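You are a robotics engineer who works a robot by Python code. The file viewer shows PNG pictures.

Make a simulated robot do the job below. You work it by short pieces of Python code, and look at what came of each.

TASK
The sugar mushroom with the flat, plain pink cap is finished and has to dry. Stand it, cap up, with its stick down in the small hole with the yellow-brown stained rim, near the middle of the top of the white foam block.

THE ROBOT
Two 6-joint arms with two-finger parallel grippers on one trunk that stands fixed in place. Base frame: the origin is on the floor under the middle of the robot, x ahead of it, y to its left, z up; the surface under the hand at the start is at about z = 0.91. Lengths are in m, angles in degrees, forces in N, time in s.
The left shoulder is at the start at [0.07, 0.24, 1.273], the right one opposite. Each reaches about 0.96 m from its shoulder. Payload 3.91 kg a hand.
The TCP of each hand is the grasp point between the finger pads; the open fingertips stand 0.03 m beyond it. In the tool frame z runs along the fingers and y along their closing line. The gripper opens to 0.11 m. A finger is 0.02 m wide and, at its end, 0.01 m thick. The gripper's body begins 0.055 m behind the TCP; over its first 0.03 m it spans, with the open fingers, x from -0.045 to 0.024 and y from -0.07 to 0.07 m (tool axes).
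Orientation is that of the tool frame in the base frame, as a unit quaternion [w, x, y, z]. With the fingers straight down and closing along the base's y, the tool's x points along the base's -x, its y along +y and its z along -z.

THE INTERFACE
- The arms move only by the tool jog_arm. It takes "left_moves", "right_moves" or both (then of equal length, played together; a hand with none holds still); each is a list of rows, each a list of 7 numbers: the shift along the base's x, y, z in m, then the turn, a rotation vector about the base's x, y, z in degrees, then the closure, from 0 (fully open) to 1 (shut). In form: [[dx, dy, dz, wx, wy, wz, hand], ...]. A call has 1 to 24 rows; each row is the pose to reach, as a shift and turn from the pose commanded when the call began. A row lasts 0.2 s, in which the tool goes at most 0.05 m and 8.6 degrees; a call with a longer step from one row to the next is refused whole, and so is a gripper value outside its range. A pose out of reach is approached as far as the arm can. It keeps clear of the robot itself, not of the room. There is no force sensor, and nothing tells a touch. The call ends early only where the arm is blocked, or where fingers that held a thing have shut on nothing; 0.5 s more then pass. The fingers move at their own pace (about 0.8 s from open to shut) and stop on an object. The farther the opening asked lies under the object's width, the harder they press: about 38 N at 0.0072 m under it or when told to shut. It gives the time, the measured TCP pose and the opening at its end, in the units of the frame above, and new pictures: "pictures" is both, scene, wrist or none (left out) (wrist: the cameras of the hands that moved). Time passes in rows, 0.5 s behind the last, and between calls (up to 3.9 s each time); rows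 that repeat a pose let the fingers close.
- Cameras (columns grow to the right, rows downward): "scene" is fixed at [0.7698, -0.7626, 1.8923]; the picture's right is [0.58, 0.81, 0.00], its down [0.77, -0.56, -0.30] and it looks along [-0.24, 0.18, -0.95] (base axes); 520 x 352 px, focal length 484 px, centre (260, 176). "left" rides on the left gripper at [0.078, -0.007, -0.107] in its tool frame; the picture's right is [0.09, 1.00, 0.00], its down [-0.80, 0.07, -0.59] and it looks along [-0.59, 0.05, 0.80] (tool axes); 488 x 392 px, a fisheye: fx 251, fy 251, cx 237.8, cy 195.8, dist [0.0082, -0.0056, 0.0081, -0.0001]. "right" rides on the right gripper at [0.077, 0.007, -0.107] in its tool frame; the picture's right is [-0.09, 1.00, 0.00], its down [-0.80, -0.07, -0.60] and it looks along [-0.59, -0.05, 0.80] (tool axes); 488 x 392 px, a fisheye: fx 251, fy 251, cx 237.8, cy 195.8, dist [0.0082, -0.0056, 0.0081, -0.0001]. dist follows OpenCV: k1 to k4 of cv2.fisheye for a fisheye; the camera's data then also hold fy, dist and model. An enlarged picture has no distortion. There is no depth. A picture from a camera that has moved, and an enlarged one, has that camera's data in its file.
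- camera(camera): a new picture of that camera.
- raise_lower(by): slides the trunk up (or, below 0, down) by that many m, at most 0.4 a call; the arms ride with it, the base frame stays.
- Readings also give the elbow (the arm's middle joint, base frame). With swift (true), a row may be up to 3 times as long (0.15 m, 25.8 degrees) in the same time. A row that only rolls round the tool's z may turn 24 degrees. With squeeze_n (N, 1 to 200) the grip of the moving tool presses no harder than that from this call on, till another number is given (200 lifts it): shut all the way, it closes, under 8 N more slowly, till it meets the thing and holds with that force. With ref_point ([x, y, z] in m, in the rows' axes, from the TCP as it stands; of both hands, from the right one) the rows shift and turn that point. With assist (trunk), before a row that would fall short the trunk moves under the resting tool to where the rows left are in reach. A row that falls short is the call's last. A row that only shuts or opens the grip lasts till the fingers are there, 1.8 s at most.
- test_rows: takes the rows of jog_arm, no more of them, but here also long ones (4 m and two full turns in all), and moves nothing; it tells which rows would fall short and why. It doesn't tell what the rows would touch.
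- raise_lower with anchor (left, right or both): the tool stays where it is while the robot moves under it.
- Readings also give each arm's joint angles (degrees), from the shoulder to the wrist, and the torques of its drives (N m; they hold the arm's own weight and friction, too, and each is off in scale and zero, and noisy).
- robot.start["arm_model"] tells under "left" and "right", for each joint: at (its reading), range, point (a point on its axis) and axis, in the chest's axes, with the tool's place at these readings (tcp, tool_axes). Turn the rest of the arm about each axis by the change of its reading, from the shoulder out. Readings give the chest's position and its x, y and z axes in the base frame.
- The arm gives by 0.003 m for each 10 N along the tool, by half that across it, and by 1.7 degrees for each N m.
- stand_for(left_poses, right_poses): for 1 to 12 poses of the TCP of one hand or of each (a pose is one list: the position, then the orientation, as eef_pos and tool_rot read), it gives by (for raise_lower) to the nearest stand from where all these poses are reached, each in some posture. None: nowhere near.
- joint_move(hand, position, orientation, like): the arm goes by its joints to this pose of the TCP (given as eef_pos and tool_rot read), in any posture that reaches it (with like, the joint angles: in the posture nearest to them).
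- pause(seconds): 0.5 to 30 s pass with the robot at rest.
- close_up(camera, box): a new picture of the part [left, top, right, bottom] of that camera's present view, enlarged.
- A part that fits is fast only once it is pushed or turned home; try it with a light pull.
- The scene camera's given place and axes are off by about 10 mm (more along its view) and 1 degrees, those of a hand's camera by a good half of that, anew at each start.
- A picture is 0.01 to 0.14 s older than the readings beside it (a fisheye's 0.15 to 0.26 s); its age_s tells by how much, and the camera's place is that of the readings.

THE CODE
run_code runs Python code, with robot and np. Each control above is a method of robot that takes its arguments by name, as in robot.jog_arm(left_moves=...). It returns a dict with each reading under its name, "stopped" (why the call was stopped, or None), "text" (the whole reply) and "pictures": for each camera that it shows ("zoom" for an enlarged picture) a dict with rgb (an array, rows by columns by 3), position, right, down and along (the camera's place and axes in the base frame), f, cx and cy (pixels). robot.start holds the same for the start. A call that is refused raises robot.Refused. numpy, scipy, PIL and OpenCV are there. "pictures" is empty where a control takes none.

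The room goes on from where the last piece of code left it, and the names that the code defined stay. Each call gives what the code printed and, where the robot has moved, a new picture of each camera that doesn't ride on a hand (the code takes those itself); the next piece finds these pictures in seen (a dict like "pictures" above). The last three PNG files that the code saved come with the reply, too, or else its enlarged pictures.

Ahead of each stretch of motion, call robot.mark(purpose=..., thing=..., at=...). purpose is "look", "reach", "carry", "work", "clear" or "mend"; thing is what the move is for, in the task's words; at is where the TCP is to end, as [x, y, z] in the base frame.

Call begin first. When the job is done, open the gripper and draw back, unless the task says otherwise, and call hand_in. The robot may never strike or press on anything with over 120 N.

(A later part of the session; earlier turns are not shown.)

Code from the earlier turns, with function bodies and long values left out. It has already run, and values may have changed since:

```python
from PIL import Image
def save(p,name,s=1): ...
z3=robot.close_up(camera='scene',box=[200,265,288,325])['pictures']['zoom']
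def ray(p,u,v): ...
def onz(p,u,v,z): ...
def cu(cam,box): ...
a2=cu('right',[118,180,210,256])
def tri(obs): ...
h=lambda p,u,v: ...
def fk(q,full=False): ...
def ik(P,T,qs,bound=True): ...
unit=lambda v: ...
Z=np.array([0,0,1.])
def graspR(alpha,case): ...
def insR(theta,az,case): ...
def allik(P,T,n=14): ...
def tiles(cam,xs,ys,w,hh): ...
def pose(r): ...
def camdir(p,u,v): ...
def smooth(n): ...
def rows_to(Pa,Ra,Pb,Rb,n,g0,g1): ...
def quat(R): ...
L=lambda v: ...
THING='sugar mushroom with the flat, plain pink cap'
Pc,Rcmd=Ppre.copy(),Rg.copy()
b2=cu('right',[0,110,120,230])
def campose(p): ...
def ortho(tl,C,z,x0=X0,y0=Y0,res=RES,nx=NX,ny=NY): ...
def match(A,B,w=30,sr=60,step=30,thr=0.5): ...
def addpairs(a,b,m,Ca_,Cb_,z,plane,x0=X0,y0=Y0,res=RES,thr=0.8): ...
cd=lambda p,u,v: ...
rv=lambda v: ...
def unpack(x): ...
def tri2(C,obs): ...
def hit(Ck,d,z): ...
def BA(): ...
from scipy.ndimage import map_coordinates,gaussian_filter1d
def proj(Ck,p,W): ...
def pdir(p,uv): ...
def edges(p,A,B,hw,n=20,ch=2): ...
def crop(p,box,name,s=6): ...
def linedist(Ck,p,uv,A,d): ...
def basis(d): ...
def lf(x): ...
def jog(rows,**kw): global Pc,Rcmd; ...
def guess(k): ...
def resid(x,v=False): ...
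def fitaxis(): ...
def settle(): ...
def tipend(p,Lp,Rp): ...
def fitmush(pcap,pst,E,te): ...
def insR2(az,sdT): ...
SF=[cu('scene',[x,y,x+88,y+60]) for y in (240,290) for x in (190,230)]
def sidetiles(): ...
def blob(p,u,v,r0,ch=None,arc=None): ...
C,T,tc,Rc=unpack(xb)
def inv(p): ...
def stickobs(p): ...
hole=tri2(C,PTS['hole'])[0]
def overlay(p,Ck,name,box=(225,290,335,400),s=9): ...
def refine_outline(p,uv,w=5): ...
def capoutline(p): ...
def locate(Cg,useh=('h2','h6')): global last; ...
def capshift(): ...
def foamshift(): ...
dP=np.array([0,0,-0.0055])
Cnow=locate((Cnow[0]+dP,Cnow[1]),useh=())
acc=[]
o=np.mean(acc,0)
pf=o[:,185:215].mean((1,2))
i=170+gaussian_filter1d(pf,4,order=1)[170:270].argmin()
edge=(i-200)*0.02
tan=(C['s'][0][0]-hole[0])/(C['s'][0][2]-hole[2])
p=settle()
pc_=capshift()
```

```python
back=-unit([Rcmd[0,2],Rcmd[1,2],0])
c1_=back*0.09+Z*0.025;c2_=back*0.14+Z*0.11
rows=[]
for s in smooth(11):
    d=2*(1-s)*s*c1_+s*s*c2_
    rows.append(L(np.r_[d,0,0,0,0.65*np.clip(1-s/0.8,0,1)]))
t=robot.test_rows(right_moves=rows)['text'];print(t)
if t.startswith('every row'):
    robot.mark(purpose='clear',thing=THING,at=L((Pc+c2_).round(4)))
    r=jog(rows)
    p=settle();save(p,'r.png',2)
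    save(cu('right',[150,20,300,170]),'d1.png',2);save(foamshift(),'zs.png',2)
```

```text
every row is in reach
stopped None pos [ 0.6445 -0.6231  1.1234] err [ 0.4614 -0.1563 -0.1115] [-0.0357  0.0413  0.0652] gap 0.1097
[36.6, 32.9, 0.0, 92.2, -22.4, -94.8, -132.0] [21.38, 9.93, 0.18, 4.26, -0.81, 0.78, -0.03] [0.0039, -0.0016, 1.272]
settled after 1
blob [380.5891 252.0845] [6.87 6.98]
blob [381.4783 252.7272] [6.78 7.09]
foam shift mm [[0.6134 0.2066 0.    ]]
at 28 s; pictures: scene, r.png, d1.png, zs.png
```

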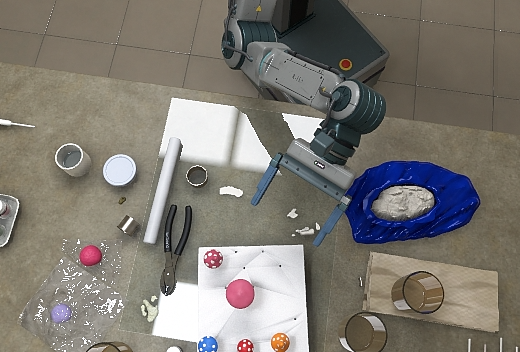

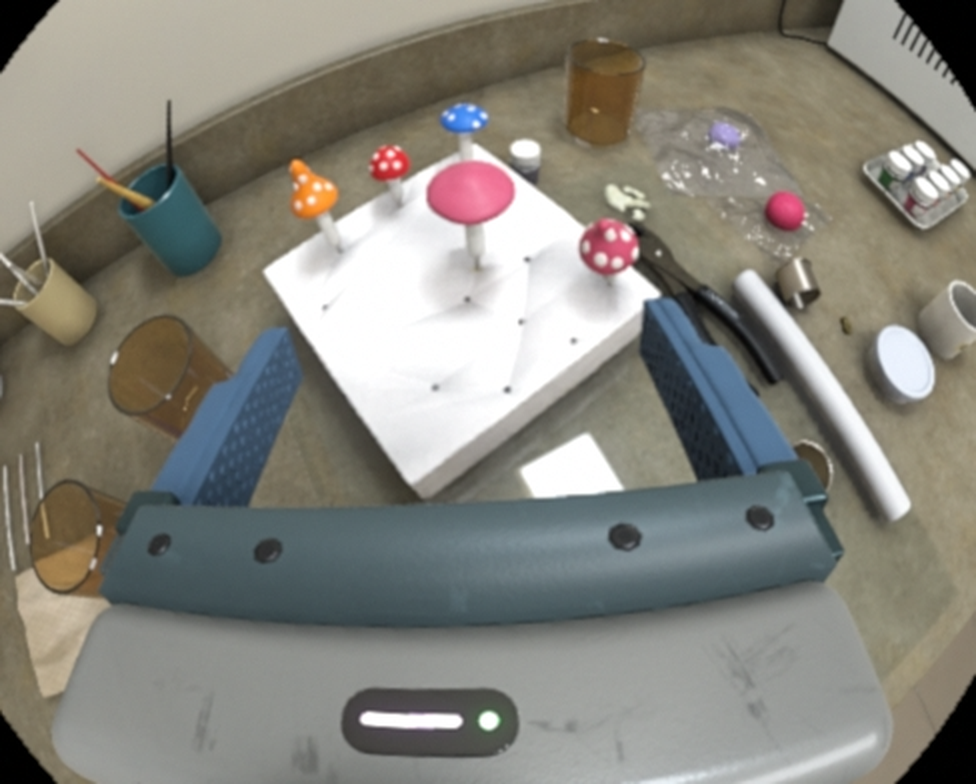

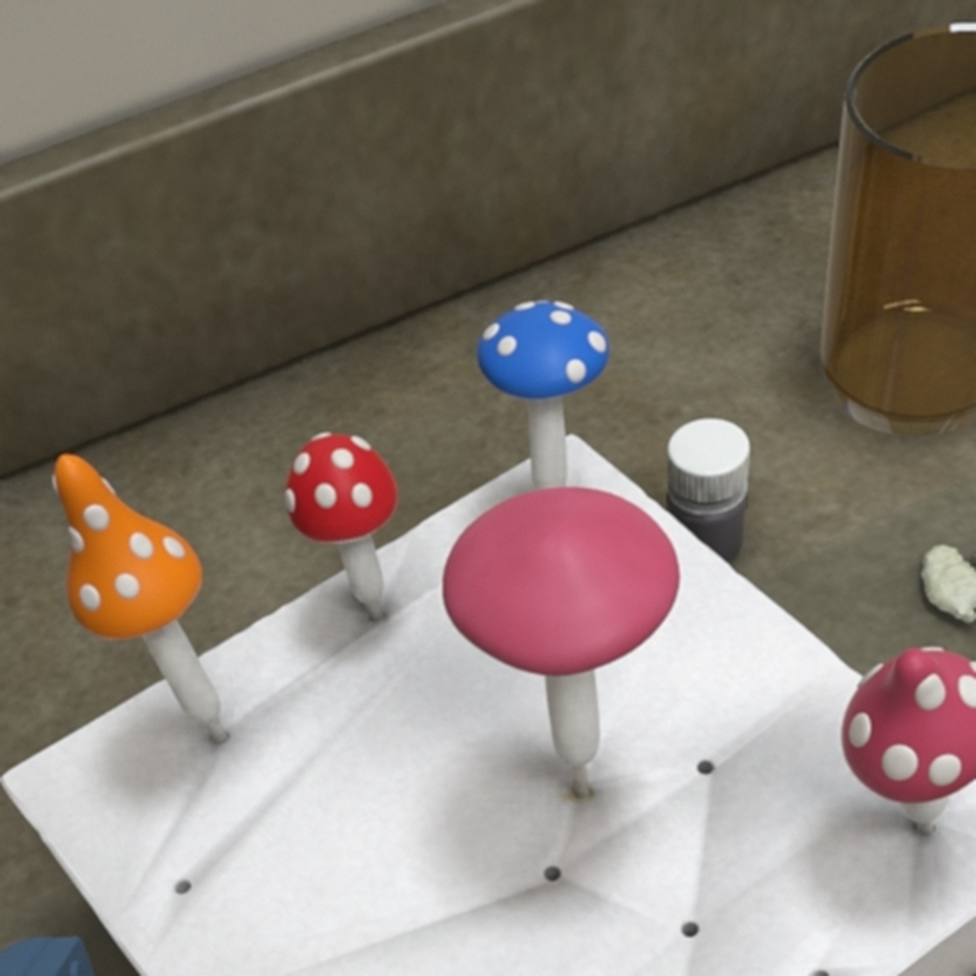

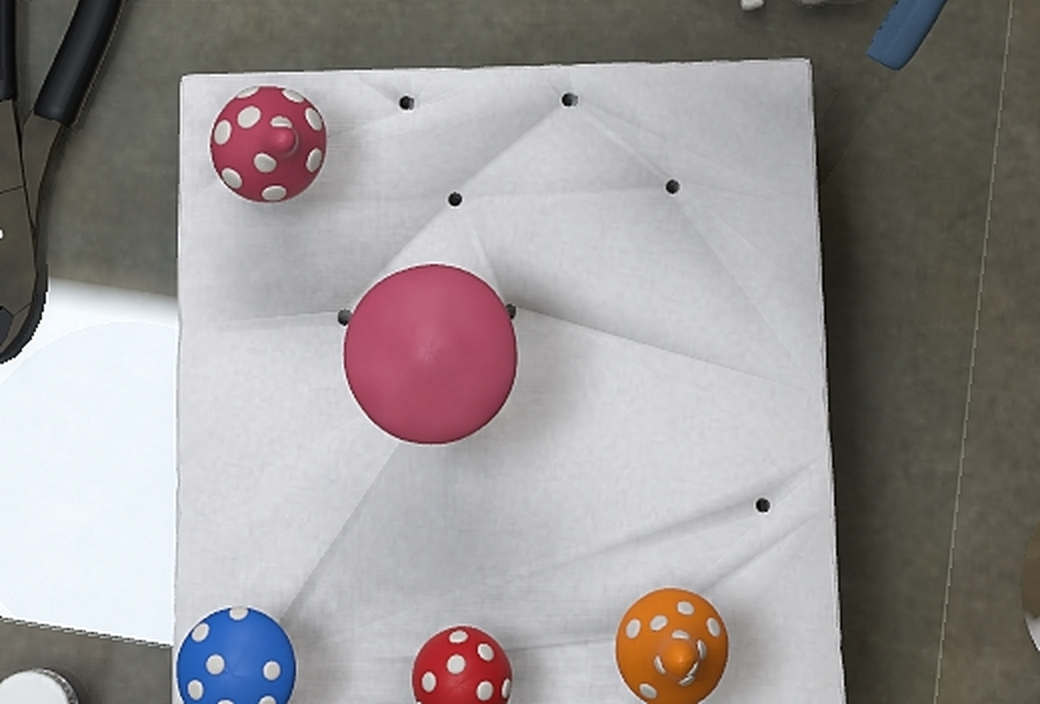

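Request:
hand_in()

```text
Handed in.
```

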